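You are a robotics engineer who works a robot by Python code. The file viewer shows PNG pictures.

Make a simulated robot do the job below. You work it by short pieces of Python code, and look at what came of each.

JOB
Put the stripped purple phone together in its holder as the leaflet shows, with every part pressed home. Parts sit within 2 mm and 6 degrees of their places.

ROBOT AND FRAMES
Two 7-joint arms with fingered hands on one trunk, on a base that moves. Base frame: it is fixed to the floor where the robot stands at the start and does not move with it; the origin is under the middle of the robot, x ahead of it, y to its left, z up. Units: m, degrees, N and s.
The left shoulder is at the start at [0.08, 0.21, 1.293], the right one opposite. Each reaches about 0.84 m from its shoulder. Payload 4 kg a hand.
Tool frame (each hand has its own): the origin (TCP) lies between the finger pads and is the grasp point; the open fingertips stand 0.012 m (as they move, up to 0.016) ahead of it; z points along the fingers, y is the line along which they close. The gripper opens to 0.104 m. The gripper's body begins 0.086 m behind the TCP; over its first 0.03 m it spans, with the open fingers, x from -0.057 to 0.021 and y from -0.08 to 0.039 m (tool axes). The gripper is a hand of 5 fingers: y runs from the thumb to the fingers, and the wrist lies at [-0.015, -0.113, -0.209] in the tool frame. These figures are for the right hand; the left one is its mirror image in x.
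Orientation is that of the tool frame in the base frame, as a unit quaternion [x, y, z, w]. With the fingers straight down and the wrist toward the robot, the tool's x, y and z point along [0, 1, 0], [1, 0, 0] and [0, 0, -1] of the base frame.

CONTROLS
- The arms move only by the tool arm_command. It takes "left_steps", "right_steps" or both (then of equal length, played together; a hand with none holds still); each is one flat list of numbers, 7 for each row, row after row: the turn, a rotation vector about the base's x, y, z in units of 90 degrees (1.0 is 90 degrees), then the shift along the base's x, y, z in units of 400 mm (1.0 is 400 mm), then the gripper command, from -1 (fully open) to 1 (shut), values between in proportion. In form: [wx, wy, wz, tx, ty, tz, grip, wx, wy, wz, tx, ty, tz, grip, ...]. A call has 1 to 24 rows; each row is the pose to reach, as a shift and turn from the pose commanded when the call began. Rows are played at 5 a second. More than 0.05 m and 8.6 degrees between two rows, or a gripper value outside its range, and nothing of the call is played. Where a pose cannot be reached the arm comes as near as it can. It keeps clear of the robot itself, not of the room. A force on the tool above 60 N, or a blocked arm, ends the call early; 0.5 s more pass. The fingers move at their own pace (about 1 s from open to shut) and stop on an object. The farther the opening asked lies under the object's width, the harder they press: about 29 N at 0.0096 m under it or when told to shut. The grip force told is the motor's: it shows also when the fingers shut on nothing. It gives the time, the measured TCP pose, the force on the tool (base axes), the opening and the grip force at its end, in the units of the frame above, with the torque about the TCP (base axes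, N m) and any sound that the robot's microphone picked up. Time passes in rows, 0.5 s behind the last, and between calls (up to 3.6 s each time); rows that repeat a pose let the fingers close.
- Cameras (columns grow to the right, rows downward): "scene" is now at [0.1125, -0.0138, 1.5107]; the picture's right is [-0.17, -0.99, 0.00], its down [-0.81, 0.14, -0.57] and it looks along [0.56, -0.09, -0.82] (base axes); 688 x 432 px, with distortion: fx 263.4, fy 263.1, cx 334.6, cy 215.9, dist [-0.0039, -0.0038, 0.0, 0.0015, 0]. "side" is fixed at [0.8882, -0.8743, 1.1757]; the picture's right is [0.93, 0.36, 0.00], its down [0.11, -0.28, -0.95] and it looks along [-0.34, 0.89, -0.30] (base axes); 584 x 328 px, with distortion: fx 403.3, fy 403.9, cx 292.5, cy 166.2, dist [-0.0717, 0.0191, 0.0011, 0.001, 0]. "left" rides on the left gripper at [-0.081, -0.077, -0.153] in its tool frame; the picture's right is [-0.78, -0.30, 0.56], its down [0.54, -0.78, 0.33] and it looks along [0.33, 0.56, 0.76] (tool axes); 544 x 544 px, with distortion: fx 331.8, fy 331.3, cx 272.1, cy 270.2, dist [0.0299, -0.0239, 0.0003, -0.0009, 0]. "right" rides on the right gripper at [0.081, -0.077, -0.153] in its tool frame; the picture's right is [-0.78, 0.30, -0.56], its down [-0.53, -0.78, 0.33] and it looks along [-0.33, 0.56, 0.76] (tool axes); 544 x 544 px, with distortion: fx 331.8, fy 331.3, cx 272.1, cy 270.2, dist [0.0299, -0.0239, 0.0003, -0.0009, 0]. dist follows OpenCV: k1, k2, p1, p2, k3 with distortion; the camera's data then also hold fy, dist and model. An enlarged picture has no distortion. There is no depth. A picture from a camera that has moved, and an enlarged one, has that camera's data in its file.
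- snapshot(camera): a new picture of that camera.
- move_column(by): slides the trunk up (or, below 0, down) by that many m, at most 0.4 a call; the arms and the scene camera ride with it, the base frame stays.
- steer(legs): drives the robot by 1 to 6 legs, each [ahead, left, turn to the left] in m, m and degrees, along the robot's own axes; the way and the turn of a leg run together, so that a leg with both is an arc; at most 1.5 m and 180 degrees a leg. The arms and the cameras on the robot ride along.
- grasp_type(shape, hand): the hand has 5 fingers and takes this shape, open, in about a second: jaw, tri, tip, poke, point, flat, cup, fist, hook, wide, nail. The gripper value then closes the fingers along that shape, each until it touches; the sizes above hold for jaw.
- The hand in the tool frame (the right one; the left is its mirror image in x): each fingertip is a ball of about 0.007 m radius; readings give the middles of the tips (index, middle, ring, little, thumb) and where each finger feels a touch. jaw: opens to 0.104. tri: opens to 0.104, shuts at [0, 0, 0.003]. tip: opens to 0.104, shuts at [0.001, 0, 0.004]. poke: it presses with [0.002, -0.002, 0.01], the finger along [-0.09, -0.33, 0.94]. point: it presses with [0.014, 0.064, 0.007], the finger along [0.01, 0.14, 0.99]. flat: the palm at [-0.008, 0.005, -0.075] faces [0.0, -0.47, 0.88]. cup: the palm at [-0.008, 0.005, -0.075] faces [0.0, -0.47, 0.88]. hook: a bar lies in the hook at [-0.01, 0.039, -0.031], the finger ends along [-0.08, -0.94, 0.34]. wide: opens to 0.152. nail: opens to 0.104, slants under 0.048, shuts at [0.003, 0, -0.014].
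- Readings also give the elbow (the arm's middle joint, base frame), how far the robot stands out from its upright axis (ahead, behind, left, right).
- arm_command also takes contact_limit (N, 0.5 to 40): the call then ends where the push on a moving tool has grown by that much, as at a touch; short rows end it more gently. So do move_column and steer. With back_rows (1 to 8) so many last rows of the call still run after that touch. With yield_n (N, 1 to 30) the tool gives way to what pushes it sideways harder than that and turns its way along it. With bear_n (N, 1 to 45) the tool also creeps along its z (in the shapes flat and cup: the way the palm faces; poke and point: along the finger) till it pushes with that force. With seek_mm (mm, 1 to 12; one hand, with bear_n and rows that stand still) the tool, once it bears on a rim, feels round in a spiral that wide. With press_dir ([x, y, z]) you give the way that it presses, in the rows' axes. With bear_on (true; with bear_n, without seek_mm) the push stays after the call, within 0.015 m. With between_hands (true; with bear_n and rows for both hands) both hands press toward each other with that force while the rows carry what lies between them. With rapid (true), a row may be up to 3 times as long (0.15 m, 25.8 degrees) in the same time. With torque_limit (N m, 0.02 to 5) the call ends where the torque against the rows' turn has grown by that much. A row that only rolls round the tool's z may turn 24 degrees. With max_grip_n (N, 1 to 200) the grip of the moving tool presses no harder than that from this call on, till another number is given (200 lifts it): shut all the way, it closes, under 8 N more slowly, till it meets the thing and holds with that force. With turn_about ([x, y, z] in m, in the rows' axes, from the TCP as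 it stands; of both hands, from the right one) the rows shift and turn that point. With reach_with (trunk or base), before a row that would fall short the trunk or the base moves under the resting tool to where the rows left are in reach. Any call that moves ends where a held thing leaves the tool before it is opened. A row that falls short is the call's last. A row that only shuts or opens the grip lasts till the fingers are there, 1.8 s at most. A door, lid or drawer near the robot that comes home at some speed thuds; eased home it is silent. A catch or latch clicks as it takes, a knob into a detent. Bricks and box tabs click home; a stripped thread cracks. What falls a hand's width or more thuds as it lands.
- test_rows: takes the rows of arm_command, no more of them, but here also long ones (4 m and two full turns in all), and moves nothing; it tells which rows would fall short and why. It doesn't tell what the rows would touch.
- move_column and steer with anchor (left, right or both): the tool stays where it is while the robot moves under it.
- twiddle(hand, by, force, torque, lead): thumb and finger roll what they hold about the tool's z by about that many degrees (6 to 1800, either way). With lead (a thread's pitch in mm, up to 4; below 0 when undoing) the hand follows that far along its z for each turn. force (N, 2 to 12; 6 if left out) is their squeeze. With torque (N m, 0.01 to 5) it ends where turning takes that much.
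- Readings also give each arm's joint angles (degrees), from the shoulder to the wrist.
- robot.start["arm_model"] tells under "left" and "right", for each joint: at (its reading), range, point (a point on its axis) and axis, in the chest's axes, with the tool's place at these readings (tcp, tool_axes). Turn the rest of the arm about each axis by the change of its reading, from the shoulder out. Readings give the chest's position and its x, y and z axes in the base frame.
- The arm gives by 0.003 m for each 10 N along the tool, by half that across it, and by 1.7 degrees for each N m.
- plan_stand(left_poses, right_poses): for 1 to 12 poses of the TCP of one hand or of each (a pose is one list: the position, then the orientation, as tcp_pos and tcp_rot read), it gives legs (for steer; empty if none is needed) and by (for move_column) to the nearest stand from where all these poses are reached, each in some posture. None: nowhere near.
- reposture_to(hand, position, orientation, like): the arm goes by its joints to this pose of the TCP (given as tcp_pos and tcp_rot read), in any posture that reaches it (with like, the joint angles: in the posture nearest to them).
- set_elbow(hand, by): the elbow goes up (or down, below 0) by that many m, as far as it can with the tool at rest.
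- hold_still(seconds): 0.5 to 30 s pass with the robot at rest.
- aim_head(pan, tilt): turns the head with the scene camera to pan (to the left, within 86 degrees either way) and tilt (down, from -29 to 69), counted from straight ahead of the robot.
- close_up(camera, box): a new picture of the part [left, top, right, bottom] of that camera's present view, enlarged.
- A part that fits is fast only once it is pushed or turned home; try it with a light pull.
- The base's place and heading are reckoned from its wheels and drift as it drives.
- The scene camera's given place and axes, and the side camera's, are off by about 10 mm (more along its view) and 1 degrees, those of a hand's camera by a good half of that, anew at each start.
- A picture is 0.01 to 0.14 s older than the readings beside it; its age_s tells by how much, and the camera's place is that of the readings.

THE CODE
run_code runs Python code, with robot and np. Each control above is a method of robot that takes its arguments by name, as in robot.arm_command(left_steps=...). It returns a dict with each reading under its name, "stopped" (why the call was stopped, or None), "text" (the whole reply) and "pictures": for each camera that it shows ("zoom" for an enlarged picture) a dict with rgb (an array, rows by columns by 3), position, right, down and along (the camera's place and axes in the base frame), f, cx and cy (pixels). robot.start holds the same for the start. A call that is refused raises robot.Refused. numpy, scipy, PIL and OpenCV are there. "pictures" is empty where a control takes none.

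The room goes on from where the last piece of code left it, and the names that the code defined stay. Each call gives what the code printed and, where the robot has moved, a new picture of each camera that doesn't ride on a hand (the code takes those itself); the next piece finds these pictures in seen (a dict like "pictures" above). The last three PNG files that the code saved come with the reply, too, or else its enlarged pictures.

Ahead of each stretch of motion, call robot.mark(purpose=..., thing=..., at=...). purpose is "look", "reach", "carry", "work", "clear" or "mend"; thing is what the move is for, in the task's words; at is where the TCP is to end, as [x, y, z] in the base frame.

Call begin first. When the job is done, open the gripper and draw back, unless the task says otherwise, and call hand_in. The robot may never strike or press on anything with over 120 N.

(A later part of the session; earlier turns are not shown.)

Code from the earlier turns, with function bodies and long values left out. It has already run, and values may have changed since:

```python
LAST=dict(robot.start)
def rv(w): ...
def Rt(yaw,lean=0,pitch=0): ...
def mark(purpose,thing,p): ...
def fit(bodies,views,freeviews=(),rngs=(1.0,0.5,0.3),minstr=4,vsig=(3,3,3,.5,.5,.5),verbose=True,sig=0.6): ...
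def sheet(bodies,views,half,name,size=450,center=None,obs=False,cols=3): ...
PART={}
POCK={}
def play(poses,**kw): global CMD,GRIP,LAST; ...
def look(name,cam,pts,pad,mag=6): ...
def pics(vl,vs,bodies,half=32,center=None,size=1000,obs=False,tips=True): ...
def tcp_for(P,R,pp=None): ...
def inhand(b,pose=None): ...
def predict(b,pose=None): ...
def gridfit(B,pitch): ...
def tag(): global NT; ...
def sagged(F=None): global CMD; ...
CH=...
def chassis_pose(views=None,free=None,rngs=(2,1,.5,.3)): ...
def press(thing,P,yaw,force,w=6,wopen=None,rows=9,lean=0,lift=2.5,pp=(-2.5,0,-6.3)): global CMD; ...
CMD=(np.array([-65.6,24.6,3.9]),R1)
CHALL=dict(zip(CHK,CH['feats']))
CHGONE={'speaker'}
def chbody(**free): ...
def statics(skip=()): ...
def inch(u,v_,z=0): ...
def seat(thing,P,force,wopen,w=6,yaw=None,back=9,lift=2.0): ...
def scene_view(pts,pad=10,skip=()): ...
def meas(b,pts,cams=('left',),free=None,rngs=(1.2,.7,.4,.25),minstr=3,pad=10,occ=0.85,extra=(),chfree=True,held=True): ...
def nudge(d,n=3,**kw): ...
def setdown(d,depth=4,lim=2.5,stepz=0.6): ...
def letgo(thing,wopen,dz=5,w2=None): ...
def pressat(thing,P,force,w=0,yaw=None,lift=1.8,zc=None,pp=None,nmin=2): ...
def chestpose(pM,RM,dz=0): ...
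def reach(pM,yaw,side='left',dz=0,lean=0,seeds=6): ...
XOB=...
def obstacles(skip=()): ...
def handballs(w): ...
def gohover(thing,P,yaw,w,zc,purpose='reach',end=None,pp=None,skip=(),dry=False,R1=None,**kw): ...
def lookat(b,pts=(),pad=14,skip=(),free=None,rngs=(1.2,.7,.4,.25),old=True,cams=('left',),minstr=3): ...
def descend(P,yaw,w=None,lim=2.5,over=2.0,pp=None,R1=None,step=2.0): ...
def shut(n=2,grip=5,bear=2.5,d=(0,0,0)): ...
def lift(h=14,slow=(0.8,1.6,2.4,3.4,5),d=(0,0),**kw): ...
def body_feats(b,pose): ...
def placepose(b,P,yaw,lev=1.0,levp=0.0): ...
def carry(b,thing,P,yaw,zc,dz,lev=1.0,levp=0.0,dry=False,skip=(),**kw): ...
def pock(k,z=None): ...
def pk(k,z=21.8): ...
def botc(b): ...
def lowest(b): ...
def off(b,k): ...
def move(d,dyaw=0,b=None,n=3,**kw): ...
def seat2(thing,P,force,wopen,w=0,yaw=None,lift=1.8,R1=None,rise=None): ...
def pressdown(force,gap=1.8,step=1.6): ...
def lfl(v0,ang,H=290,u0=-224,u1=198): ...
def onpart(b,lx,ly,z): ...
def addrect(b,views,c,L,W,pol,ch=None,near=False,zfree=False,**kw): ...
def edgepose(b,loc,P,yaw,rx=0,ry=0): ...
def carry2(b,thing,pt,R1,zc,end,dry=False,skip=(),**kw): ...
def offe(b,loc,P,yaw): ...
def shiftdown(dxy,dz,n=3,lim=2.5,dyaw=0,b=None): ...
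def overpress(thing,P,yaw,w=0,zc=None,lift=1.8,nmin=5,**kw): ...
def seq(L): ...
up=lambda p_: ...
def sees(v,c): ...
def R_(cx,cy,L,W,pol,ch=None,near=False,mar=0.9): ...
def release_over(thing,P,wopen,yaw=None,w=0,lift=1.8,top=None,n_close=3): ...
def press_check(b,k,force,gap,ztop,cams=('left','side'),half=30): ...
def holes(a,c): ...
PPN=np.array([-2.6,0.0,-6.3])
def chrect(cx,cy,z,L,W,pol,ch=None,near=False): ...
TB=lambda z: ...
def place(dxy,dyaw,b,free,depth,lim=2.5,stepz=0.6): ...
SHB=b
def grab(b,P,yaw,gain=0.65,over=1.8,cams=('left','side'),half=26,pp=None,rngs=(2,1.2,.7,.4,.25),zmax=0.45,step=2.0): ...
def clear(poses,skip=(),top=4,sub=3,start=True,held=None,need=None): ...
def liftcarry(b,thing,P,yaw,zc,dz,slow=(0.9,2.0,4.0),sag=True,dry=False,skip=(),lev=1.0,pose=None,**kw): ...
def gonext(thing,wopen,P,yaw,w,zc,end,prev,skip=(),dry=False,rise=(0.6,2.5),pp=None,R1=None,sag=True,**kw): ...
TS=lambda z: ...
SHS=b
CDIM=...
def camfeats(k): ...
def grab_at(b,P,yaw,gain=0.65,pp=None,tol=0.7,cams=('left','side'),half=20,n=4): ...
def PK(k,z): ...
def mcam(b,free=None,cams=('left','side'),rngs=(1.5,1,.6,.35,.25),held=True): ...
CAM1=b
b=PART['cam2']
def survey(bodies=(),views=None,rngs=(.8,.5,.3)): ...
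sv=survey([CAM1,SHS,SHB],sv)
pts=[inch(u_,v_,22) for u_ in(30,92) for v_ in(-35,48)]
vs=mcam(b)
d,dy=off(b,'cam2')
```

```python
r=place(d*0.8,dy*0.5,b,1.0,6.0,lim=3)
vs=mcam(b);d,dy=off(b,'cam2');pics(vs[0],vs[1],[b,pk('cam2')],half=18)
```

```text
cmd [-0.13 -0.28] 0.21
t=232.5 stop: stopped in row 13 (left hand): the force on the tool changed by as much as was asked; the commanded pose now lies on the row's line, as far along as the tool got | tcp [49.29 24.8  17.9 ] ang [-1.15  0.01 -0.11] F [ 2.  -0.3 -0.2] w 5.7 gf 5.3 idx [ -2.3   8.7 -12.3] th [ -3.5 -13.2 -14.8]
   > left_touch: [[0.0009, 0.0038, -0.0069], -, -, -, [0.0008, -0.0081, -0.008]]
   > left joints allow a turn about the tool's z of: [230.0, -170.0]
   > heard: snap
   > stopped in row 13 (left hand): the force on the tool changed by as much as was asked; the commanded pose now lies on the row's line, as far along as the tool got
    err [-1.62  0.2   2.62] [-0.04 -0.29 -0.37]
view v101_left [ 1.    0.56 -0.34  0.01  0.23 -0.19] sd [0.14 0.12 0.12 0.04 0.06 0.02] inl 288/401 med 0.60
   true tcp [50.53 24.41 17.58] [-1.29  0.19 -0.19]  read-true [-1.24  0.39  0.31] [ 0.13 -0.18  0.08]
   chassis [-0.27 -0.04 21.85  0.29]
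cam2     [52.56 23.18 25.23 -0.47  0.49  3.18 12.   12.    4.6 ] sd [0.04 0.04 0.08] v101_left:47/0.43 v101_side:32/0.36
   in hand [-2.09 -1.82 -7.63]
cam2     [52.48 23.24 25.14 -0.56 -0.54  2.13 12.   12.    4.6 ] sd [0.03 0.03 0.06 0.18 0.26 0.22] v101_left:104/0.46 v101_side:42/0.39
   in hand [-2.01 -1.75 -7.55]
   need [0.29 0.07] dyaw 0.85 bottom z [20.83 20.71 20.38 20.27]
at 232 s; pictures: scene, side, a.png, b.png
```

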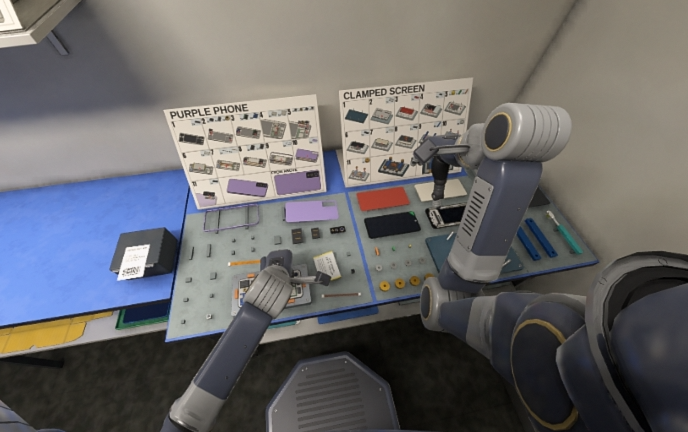

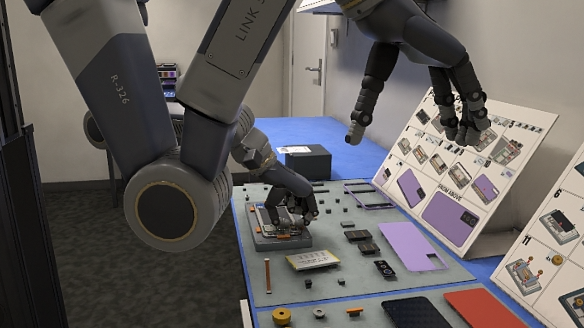

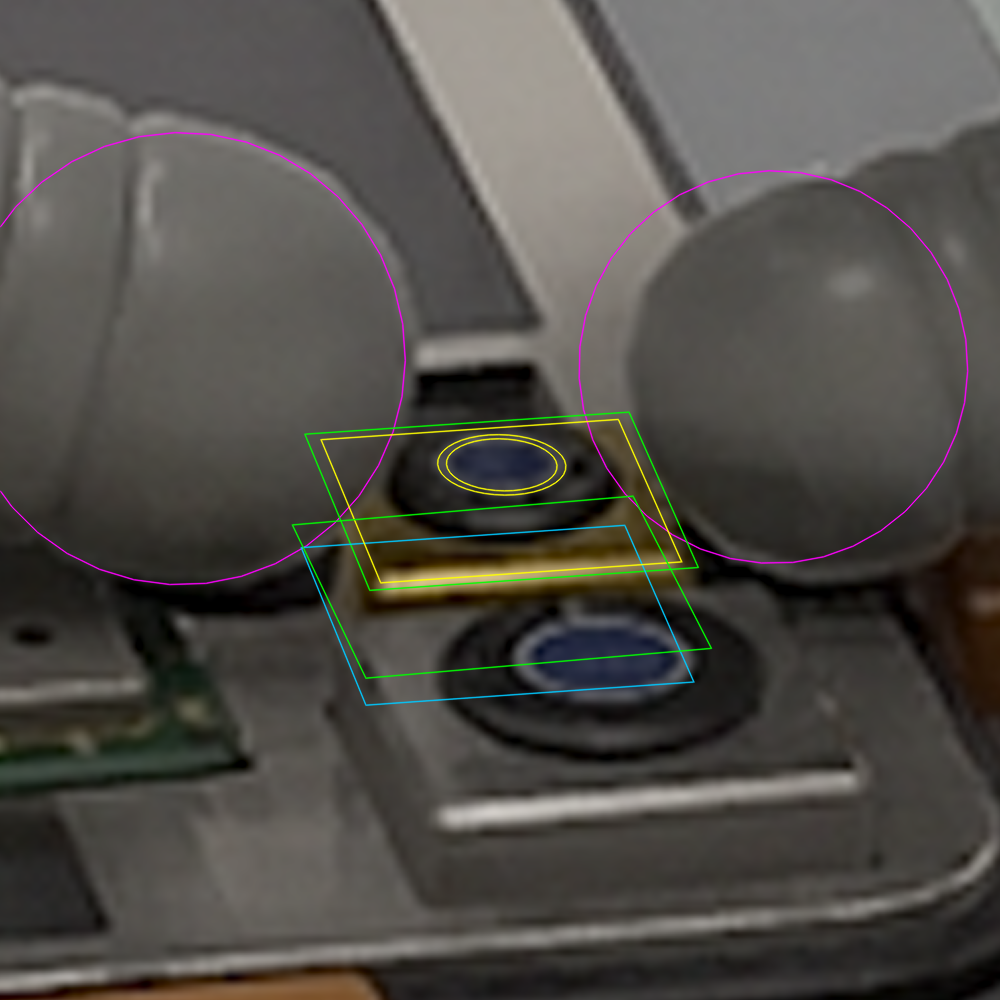

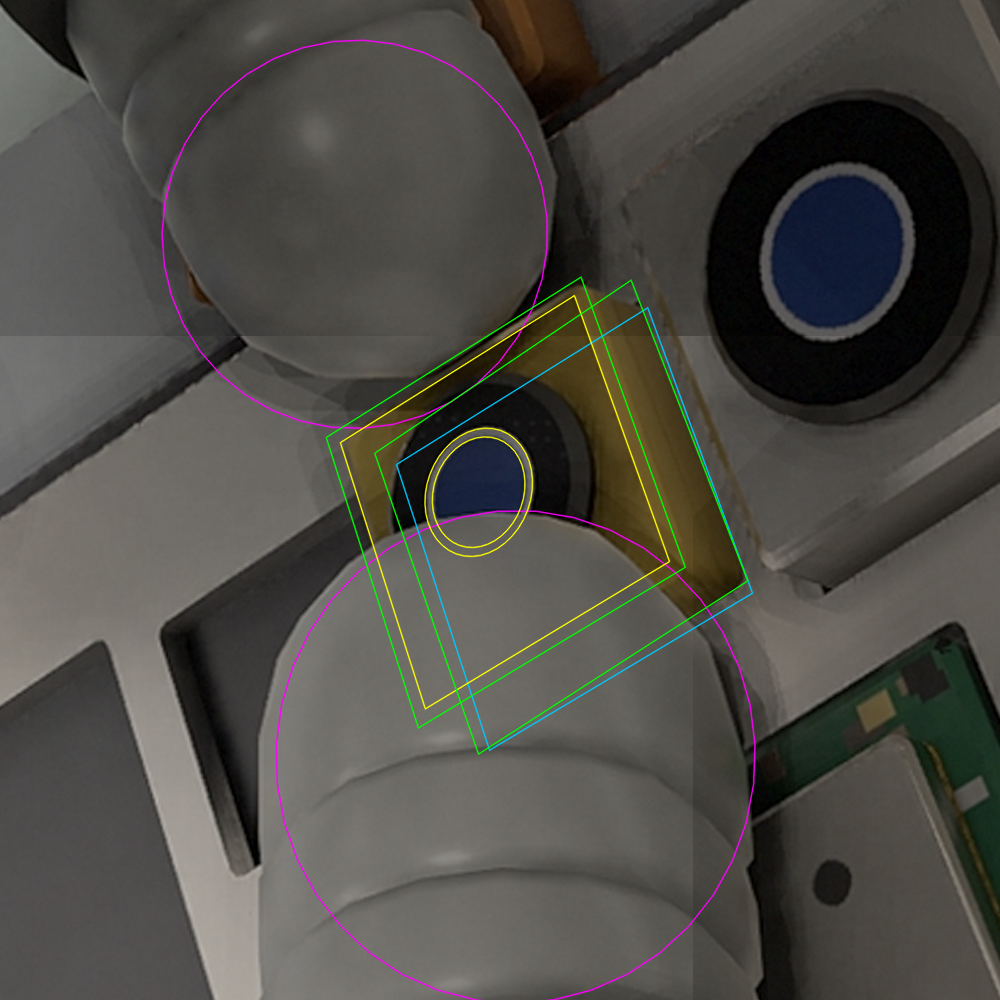

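```python
CHGONE.add('cam2');XOB['cam2P']=(52.6,23.2,0,12,12,0,25.3);XOB['cam2L']=(52.6,23.2,0,8.5,8.5,0,26.8);CAM2=b
def chlens(k,z):
    x_=POCK[k]['x'];D_=CDIM[k][3];CHALL['l_'+k]=('circ',dict(D=D_*1.16,c=[x_[0],x_[1],z-21.85],pol=1,n=24,near=True))
b=PART['front'];x=b['x'];b['feats']=camfeats('front');PPS=PPN+[0,-1.5,0]
gonext('small silver camera',12,onpart(b,0,0,15.5),0.5,13,38,onpart(b,0,0,9.3),'gold camera',a=0.08,b=0.92,up=0.2,dn=0.68,nmin=10,pp=PPS)
pts=[[-100,-53,18],[-88,12,22],[-55,-45,22],[-57,-9,22]]
survey()
vs=lookat(b,pts,cams=('left','side'),free=dict(u=.3,v=.3,z=.2,yaw=1),rngs=(.6,.35,.25),minstr=1.5);inhand(b);pics(vs[0],vs[1],[b],half=20)
```

```text
clear: front 8.3(thumb@8.0), rest_front 11.6(idx@8.0), cam2L 18.9(idx@0.0), usb 18.9(idx@3.7), cam2P 19.6(idx@0.0)  n=9
t=236.0 stop: None | tcp [-160.66  -40.03    9.22] ang [ 0.28 -0.19  0.25] F [-0.4  1.   0.2] w 12.4 gf 0.1 idx [ -3.2  14.6 -12.7] th [ -2.6 -13.8 -14.9]
   > left joints allow a turn about the tool's z of: [130.0, -120.0]
    err [-1.03  0.51  0.02] [ 0.25 -0.18 -0.22]
view v103_scene [-0.67 -1.75 -0.34  0.05  0.02 -0.01] sd [0.42 0.45 0.29 0.04 0.03 0.01] inl 1129/1170 med 0.14
chassis  [ -0.34  -0.2   21.85   0.2    0.     0.   160.6   72.6    0.  ] sd [0.02 0.01 0.01] v102_side:684/0.09 v103_scene:718/0.08
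view v103_scene [ 0.11 -0.39 -0.42  0.02  0.04 -0.06] sd [0.44 0.47 0.3  0.04 0.04 0.02] inl 1150/1170 med 0.12
view v104_left [ 1.49 -0.85  0.26 -0.04  0.14  0.08] sd [0.09 0.06 0.05 0.02 0.03 0.01] inl 278/482 med 0.85
   true tcp [-159.89  -41.28    8.95] [ 0.47 -0.03  0.26]  read-true [-0.77  1.25  0.27] [-0.19 -0.16 -0.01]
front    [-156.89  -42.15   10.8     0.19    0.      0.      9.      9.      3.6 ] sd [0.03 0.03 0.06 0.41] v104_left:63/0.58 v104_side:47/0.28
   in hand [-2.99 -0.88 -1.86]
at 236 s; pictures: scene, side, a.png, b.png
```

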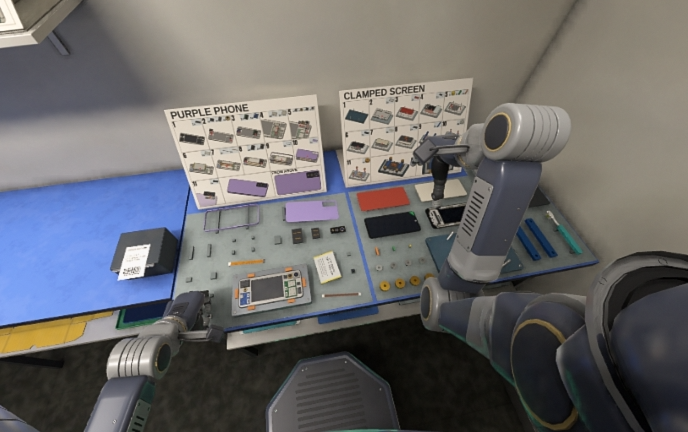

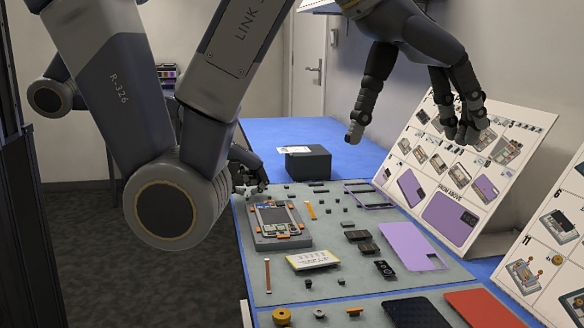

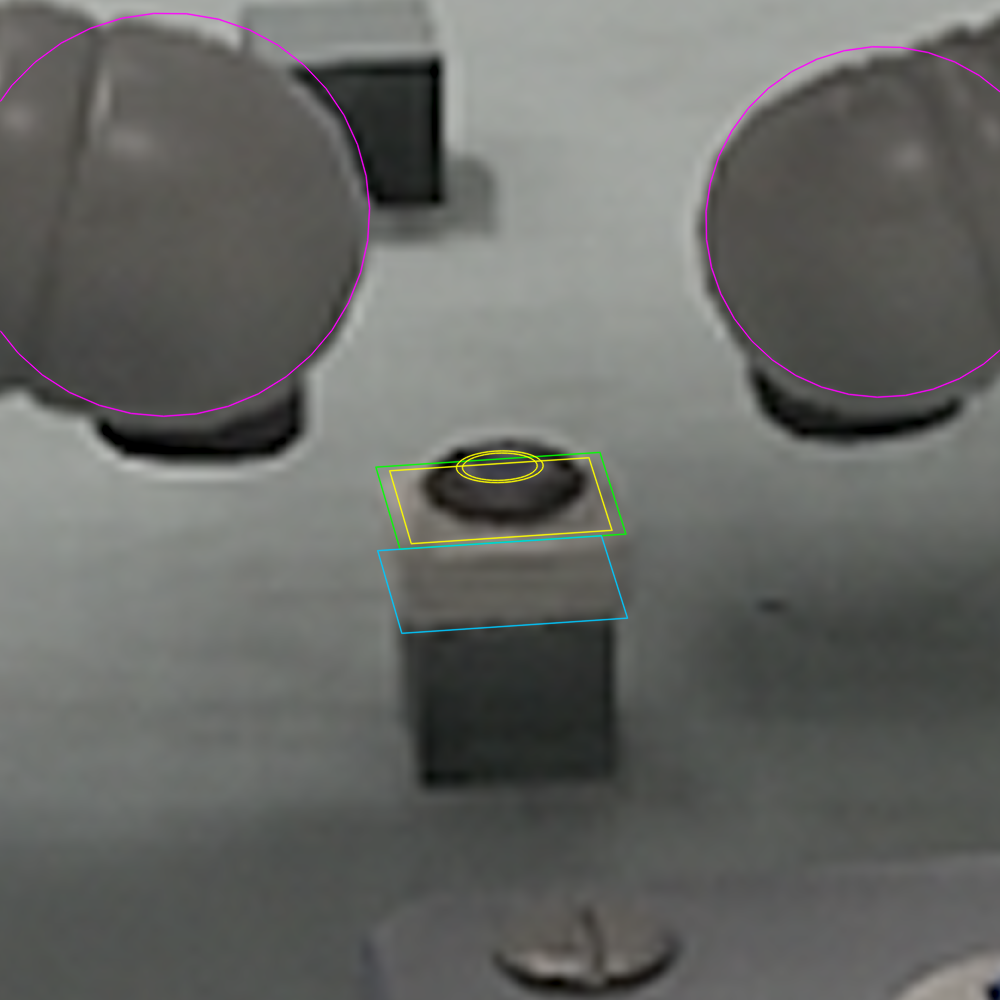

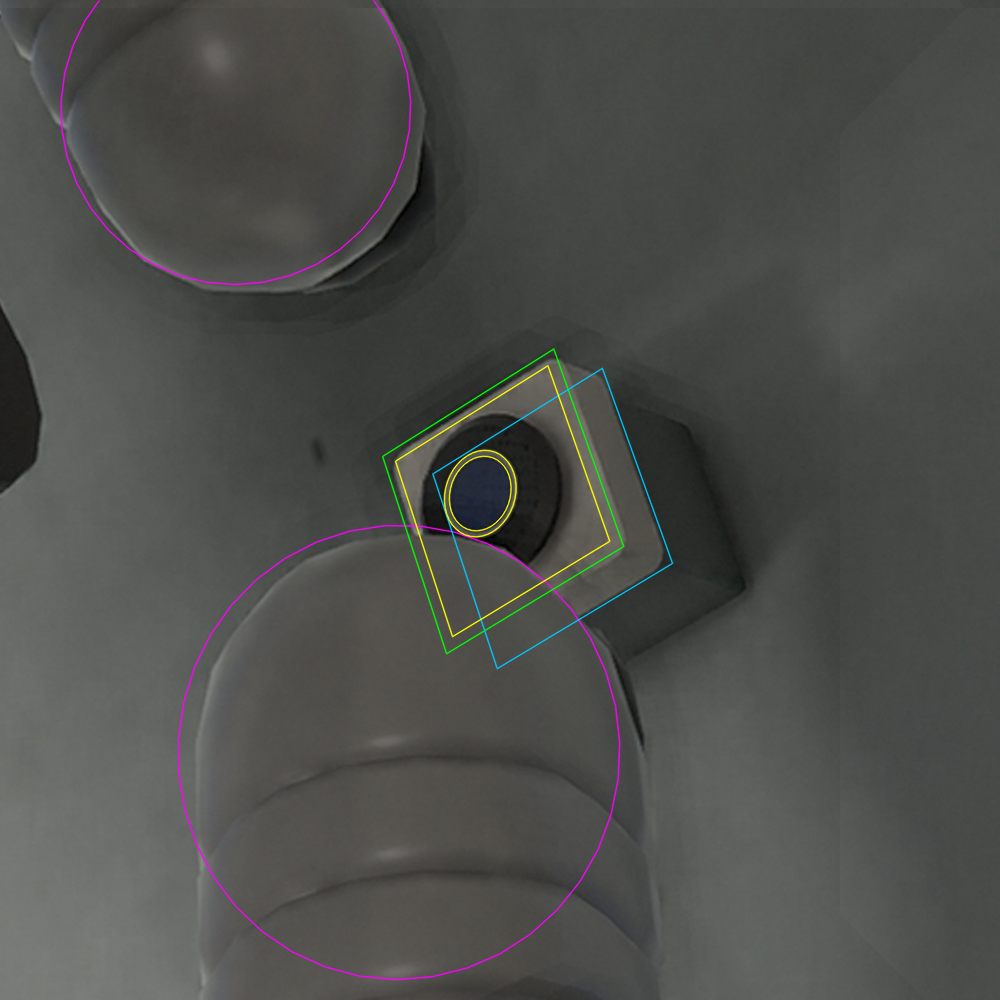

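```python
x=b['x'];vs=grab_at(b,onpart(b,0,0,9.35),0.5,pp=PPS,gain=0.8,half=16)
```

```text
cmd [ 0.31  0.49 -5.9 ]
t=237.2 stop: None | tcp [-161.3   -40.44    3.22] ang [ 0.44 -0.19  0.25] F [-1.2  0.1  0. ] w 12.4 gf 0.1 idx [ -3.2  14.6 -12.7] th [ -2.6 -13.8 -14.9]
   > left joints allow a turn about the tool's z of: [130.0, -120.0]
    err [-1.71  0.35  0.17] [ 0.25 -0.18 -0.06]
view v105_left [ 1.    0.59 -0.08 -0.07  0.2   0.07] sd [0.11 0.1  0.12 0.05 0.04 0.02] inl 180/359 med 1.00
   true tcp [-160.89  -39.99    3.38] [0.5  0.03 0.17]  read-true [-0.4  -0.45 -0.16] [-0.06 -0.21  0.08]
   nails off by [-1.38  0.66  0.32]
t=238.5 stop: None | tcp [-161.49  -40.55    3.02] ang [ 0.44 -0.19  0.25] F [0.4 0.8 0.1] w 3.8 gf 4.9 idx [ -3.4   6.9 -14. ] th [ -3.3 -12.  -14.9]
   > left_mean force: [-0.09, -0.13, 0.08]
   > left_touch: [[-0.0025, 0.0021, -0.0083], -, -, -, [-0.0029, -0.0065, -0.0078]]
   > left joints allow a turn about the tool's z of: [130.0, -120.0]
    err [-0.6  -0.56 -0.36] [ 0.08 -0.21 -0.06]
view v106_left [ 1.03  0.59 -0.   -0.09  0.24  0.05] sd [0.11 0.11 0.12 0.05 0.05 0.02] inl 167/350 med 1.02
   true tcp [-161.08  -40.14    3.33] [0.48 0.07 0.14]  read-true [-0.41 -0.41 -0.31] [-0.05 -0.26  0.11]
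front    [-156.07  -42.65   10.78   -6.01    0.      0.      9.      9.      3.6 ] sd [0.04 0.04 0.45 0.08] v106_left:42/0.83 v106_side:33/0.40
   in hand [-4.98 -2.54 -7.47]
at 238 s; pictures: scene, side, a.png, b.png
```

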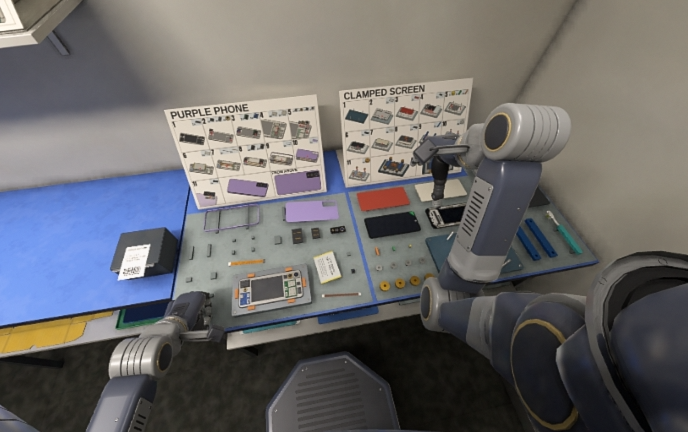

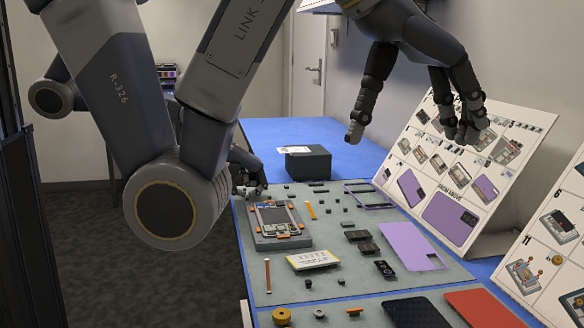

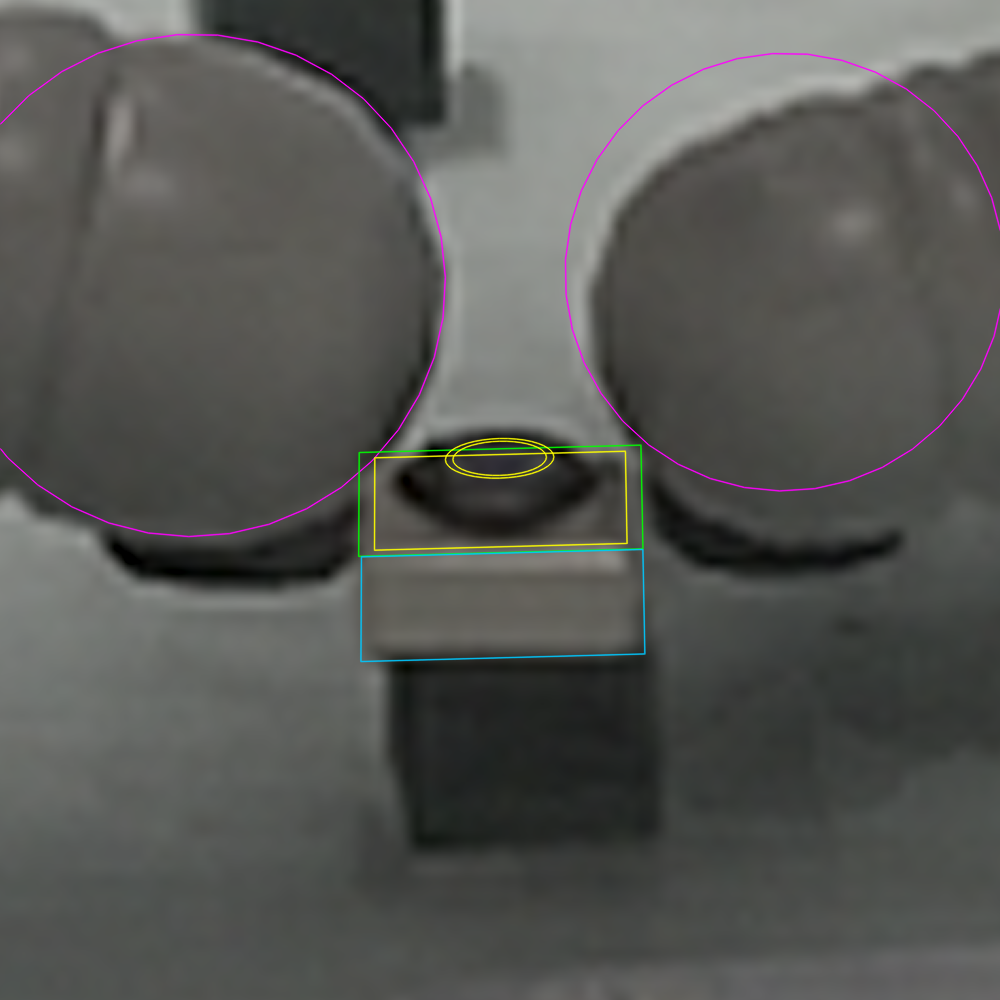

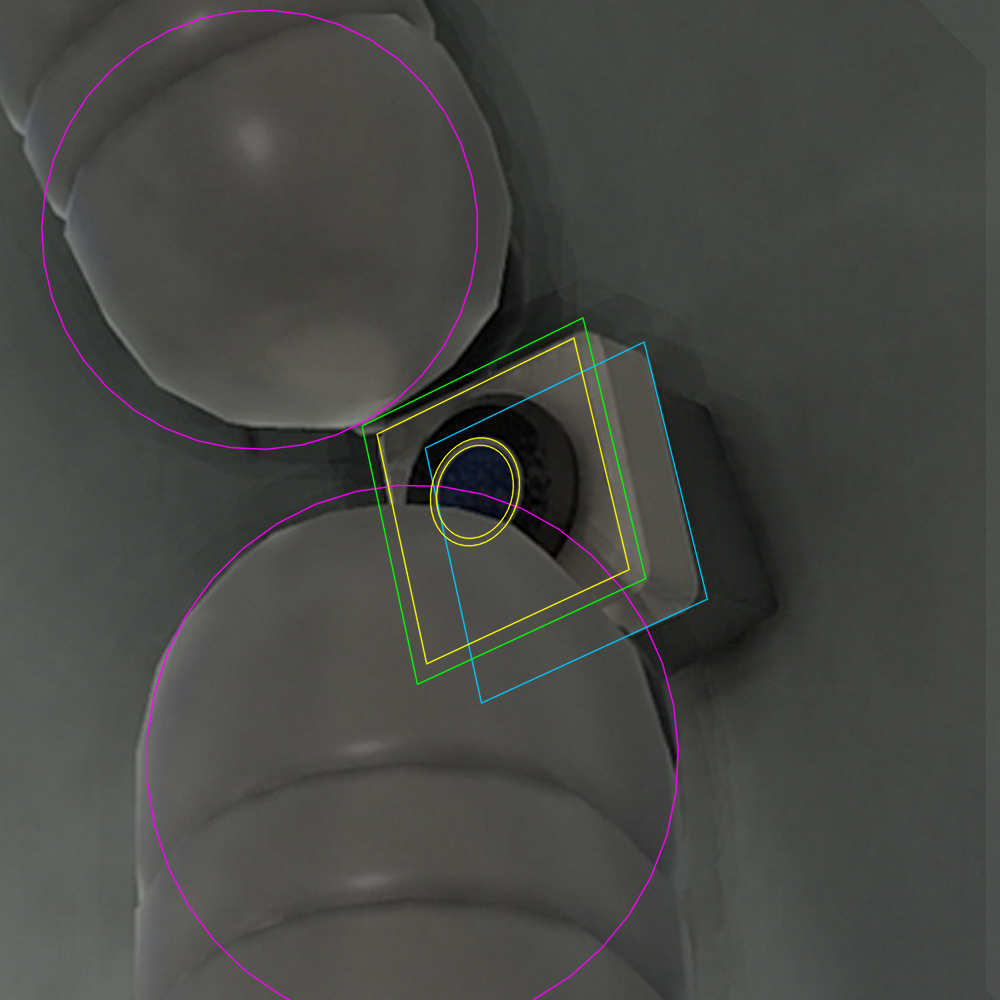

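```python
mark('carry','small silver camera',tcp_for(PK('front',23.5),Rt(6),PPS));p0,Ra=CMD
play([(p0+[0,0,z_],Ra,1.0) for z_ in (0.8,2,4.5,8)])
predict(b);ft=b['feats']
vs=lookat(b,pts,skip=['front'],free=dict(u=1,v=1,yaw=5,z=.5,rx=4,ry=6),rngs=(1,.6,.35,.25),cams=('left','side'),minstr=1.5);inhand(b);pics(vs[0],vs[1],[b],half=16)
```

```text
t=239.6 stop: None | tcp [-159.42  -39.42   11.52] ang [ 0.44 -0.23  0.4 ] F [-0.2  0.7  0.5] w 3.0 gf 5.4 idx [ -3.4   6.9 -14. ] th [ -3.3 -12.  -14.9]
   > left_touch: [[-0.0018, 0.0018, -0.0076], -, -, -, [-0.0016, -0.007, -0.0061]]
   > left joints allow a turn about the tool's z of: [130.0, -110.0]
    err [1.66 0.72 0.19] [ 0.27 -0.3  -0.05]
view v107_left [ 1.22 -0.13  0.16 -0.16  0.26  0.12] sd [0.13 0.14 0.13 0.06 0.05 0.02] inl 214/353 med 0.82
   true tcp [-159.51  -39.65   11.01] [0.53 0.04 0.15]  read-true [0.1  0.22 0.51] [-0.1  -0.28  0.26]
front    [-154.56  -42.37   18.33   -6.8     7.03    3.12    9.      9.      3.6 ] sd [0.04 0.04 0.47 0.07 0.71 0.37] v107_left:49/0.25 v107_side:22/0.15
   in hand [-4.92 -2.75 -7.33]
at 240 s; pictures: scene, side, a.png, b.png
```

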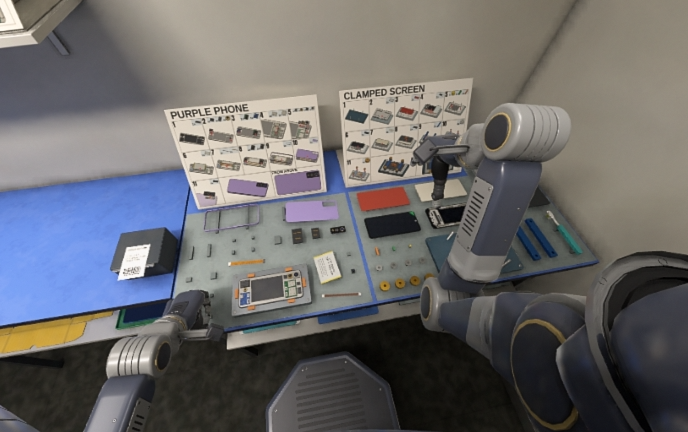

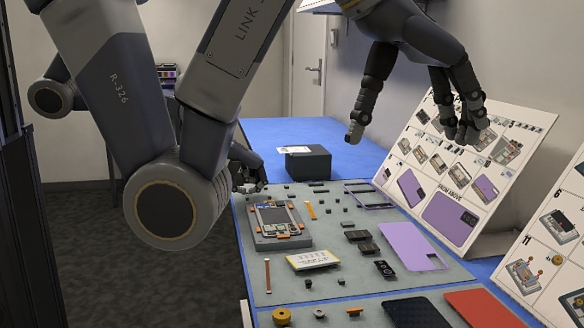

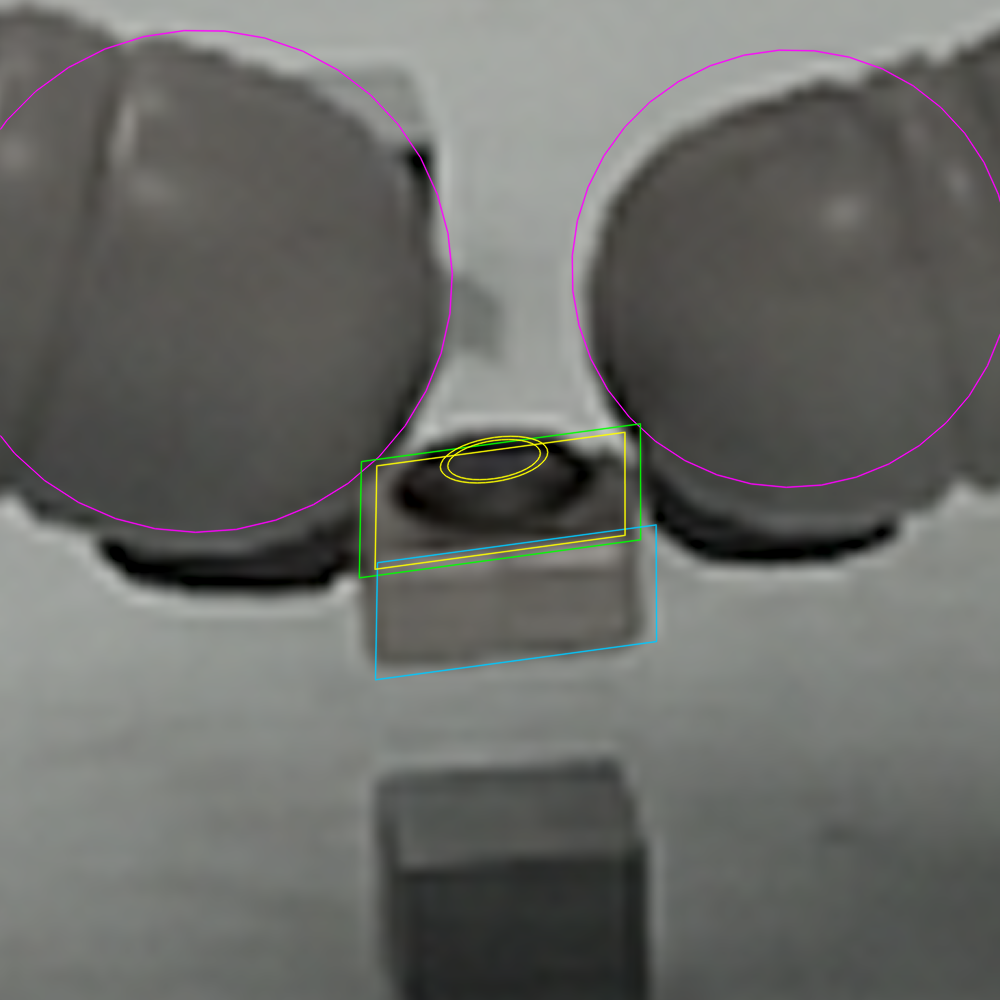

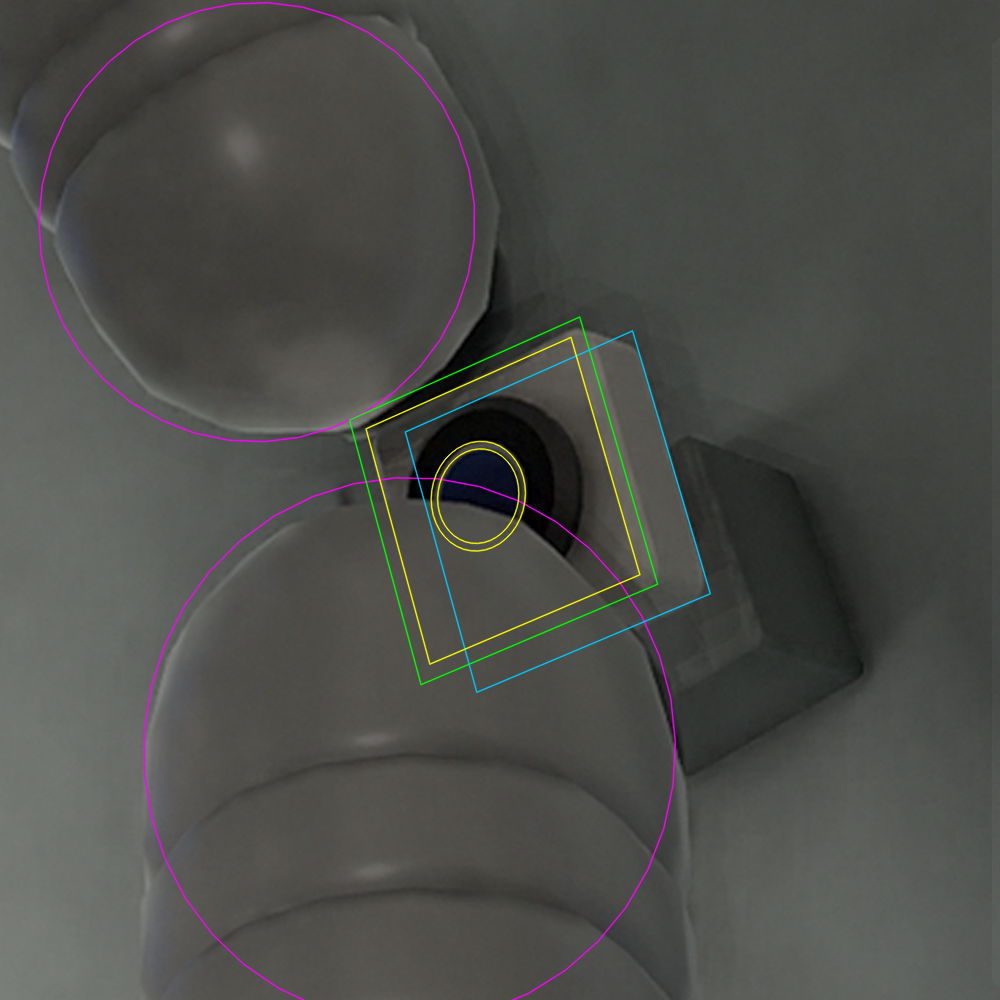

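```python
b['x'][3:6]=[-6,2,1.5];b['free']=dict(u=1,v=1,z=.3,yaw=2,ry=2);fit([b],vs,rngs=(.5,.35,.25),minstr=1.5);inhand(b)
b['gone']=True;b['wgrip']=3.5
liftcarry(b,'small silver camera',PK('front',24.3),CH['x'][3],38,5.0,slow=(),nmin=11,a=0.05,dn=0.72,lev=0,sag=False)
pts=[inch(u_,v_,22) for u_ in(35,98) for v_ in(-50,40)]
fr=dict(u=.3,v=.3,z=.3,yaw=2,rx=.7,ry=2)
vs=mcam(b,free=fr);d,dy=off(b,'front');pics(vs[0],vs[1],[b,pk('front')],half=16)
```

```text
front    [-154.57  -42.5    18.33   -4.31    2.      2.89    9.      9.      3.6 ] sd [0.04 0.04 0.07 0.3  0.34] v107_left:52/0.12 v107_side:22/0.07
   in hand [-4.91 -2.88 -7.33]
  to [67.27  1.55 21.97] [5. 0. 0.]
  clear: mainP 3.5(part@10.0), chassis 3.5(part@10.0), cam1L 3.7(idx@10.0), shSP 3.8(part@10.0), cam1P 4.3(idx@10.0), shBP 4.9(part@10.0)  n=11
t=242.4 stop: None | tcp [65.68  1.81 21.39] ang [ 5.05 -0.49 -0.38] F [ 0.1 -0.4  0.2] w 3.0 gf 5.0 idx [ -3.4   6.9 -14. ] th [ -3.3 -12.  -14.9]
   > left_touch: [[-0.0022, 0.0016, -0.0081], -, -, -, [-0.0011, -0.0077, -0.0064]]
   > left joints allow a turn about the tool's z of: [250.0, -160.0]
    err [-1.6   0.26 -0.57] [-0.34 -0.53  0.1 ]
view v108_left [ 1.    0.17 -0.64  0.13  0.1   0.03] sd [0.15 0.14 0.16 0.05 0.06 0.02] inl 170/295 med 0.72
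   true tcp [66.06  1.95 21.63] [ 5.16 -0.35 -0.25]  read-true [-0.39 -0.14 -0.23] [-0.11 -0.15 -0.13]
   chassis [-0.09 -0.27 21.85  0.18]
front    [71.67 -0.79 29.27  0.3   1.66  2.31  9.    9.    3.6 ] sd [0.04 0.03 0.07] v108_left:44/0.18 v108_side:29/0.21
   in hand [-5.42 -3.28 -7.74]
front    [71.68 -0.82 29.38  0.08  2.32  2.94  9.    9.    3.6 ] sd [0.03 0.03 0.06 0.31 0.39 0.28] v108_left:89/0.31 v108_side:45/0.39
   in hand [-5.42 -3.31 -7.85]
   need [ 1.18 -0.32] dyaw 0.10 bottom z [25.84 26.2  25.38 25.74]
at 242 s; pictures: scene, side, a.png, b.png
```

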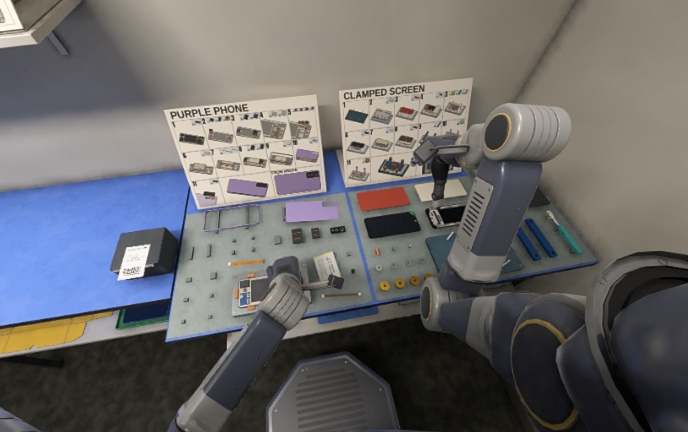

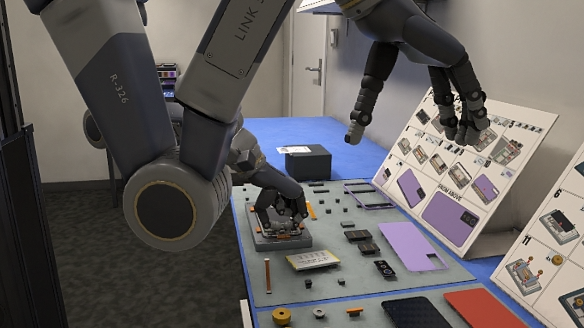

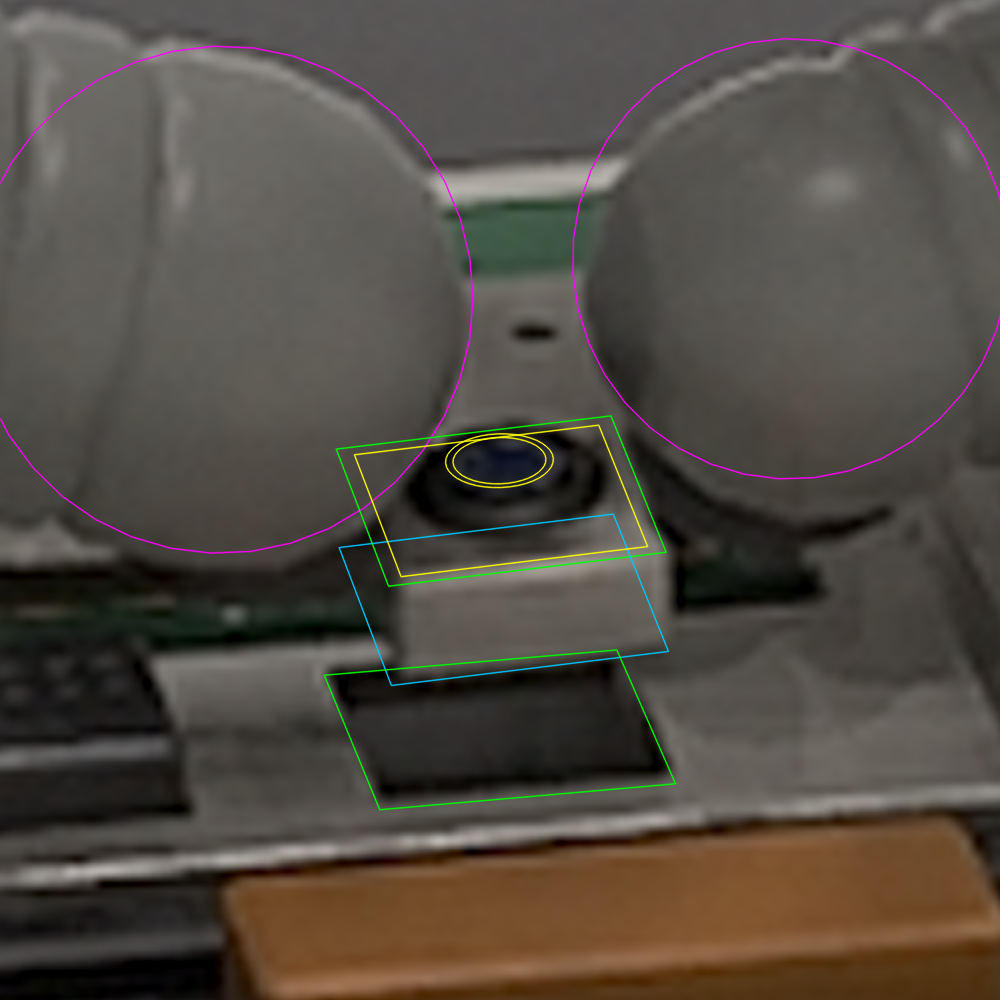

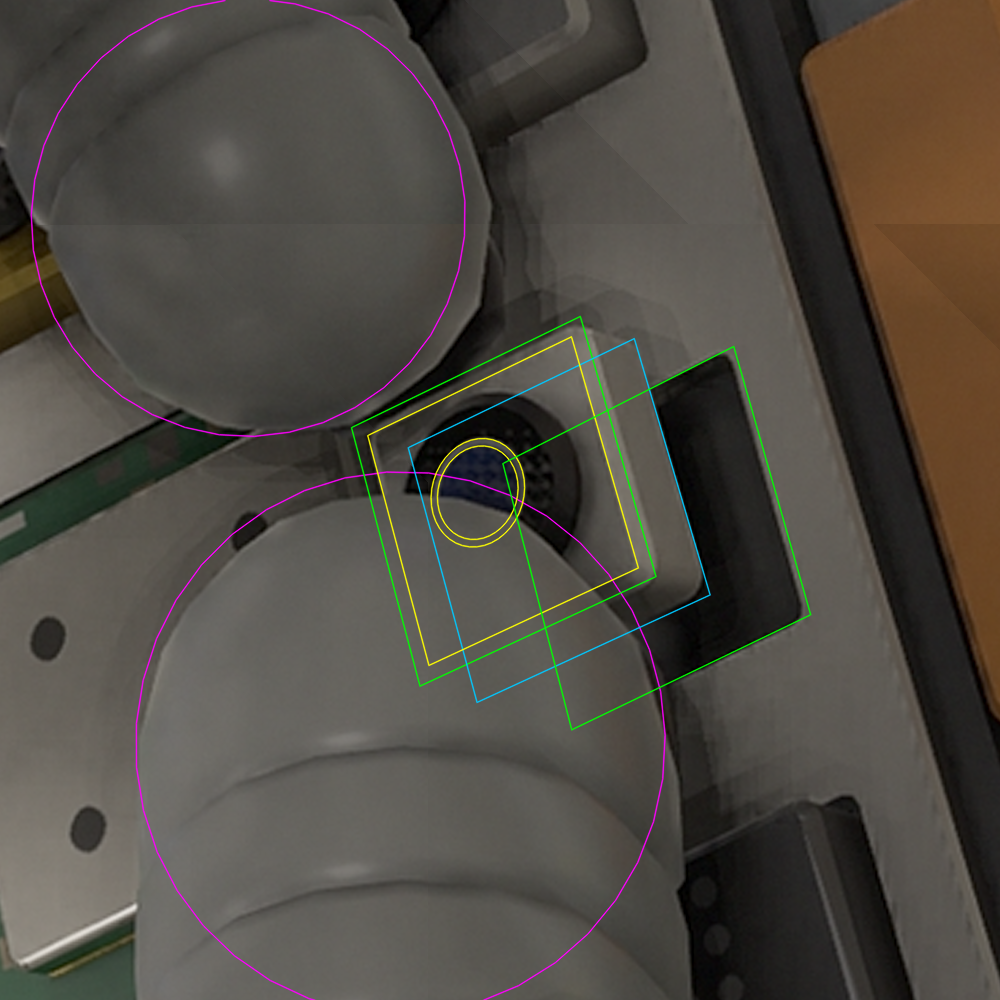

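```python
import inspect
print(b['name'],np.round(b['x'],2),d,dy,CMD[0],np.round(pk('front')['x'],2))
mark('carry','front camera',CMD[0]+[0.8,-0.3,-5])
r=place(np.array([0.8,-0.25]),0,b,1.0,6,lim=3)
print(r['text'][:600])
vs=mcam(b);d,dy=off(b,'front');pics(vs[0],vs[1],[b,pk('front')],half=16)
```

```text
front [71.68 -0.82 29.38  0.08  2.32  2.94  9.    9.    3.6 ] [ 1.1777 -0.3245] 0.1028312638173361 [66.0564  1.9652 21.4675] [72.67 -1.   21.8   0.18  0.    0.    9.57  9.61  0.  ]
  cmd [ 0.8  -0.25] 0
t=244.9 stop: stopped in row 10 (left hand): the force on the tool changed by as much as was asked; the commanded pose now lies on the row's line, as far along as the tool got | tcp [68.45  0.92 18.99] ang [ 5.31 -0.44 -0.28] F [-1.2 -1.1  3. ] w 2.1 gf 4.7 idx [ -4.6   7.  -13. ] th [ -3.3 -12.  -14.9]
   > left_touch: [[-0.0029, 0.0073, -0.0068], -, -, -, [-0.002, -0.0078, -0.0063]]
   > left joints allow a turn about the tool's z of: [250.0, -160.0]
   > stopped in row 10 (left hand): the force on the tool changed by as much as was asked; the commanded pose now lies on the row's line, as far along as the tool got
    err [ 1.59 -0.79  4.53] [-0.04  0.06  0.18]
time: 244.9
left_tcp_pos: [0.624, -0.2214, 0.8205]
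left_tcp_rot: [0.43, 0.903, -0.004, 0.002]
left_wrist_force: [-1.6, 0.4, 3.0]
left_moment: [-0.03, -0.04, 0.0]
left_gripper_width: 0.0021
left_gripper_force: 4.7
left_shape: nail
left_fingertips: [[-0.0046, 0.007, -0.013], [0.0076, -0.0022, -0.0571], [0.0248, -0.0054, -0.0638], [0.0359, -0.0052, -0.0688], [-0.0033, -0.012, -0.0149]]
left_touch: [[-0.0029, 0.0073, -0.0068], -, -, -, [-0.002, -0.0078, -0.0063]]
left_joint angles: [-27.8, -8.0, -15.4, 100.1, -30.7, -68.5, 53.9]
left_elbow: [0.2289, -0.2277, 0.9966]
right_tcp_pos: [0.8515, -0.4356
view v109_left [-1.26  0.1   0.75  0.15 -0.05 -0.03] sd [0.16 0.15 0.17 0.05 0.07 0.02] inl 148/233 med 0.62
   true tcp [66.84  1.3  19.53] [ 5.24 -0.62 -0.13]  read-true [ 1.61 -0.37 -0.54] [ 0.07  0.18 -0.15]
   chassis [ 0.03 -0.26 21.85  0.06]
front    [72.8  -0.98 26.76  0.19  2.51  2.74  9.    9.    3.6 ] sd [0.06 0.05 0.1 ] v109_left:42/0.48 v109_side:16/0.34
   in hand [-5.84 -2.82 -7.26]
front    [72.75 -1.04 26.78 -1.25 -4.55  1.24  9.    9.    3.6 ] sd [0.03 0.03 0.06 0.33 0.38 0.31] v109_left:96/0.38 v109_side:41/0.33
   in hand [-5.78 -2.88 -7.28]
   need [0.12 0.19] dyaw 1.31 bottom z [23.64 22.93 23.45 22.74]
at 245 s; pictures: scene, side, a.png, b.png
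```

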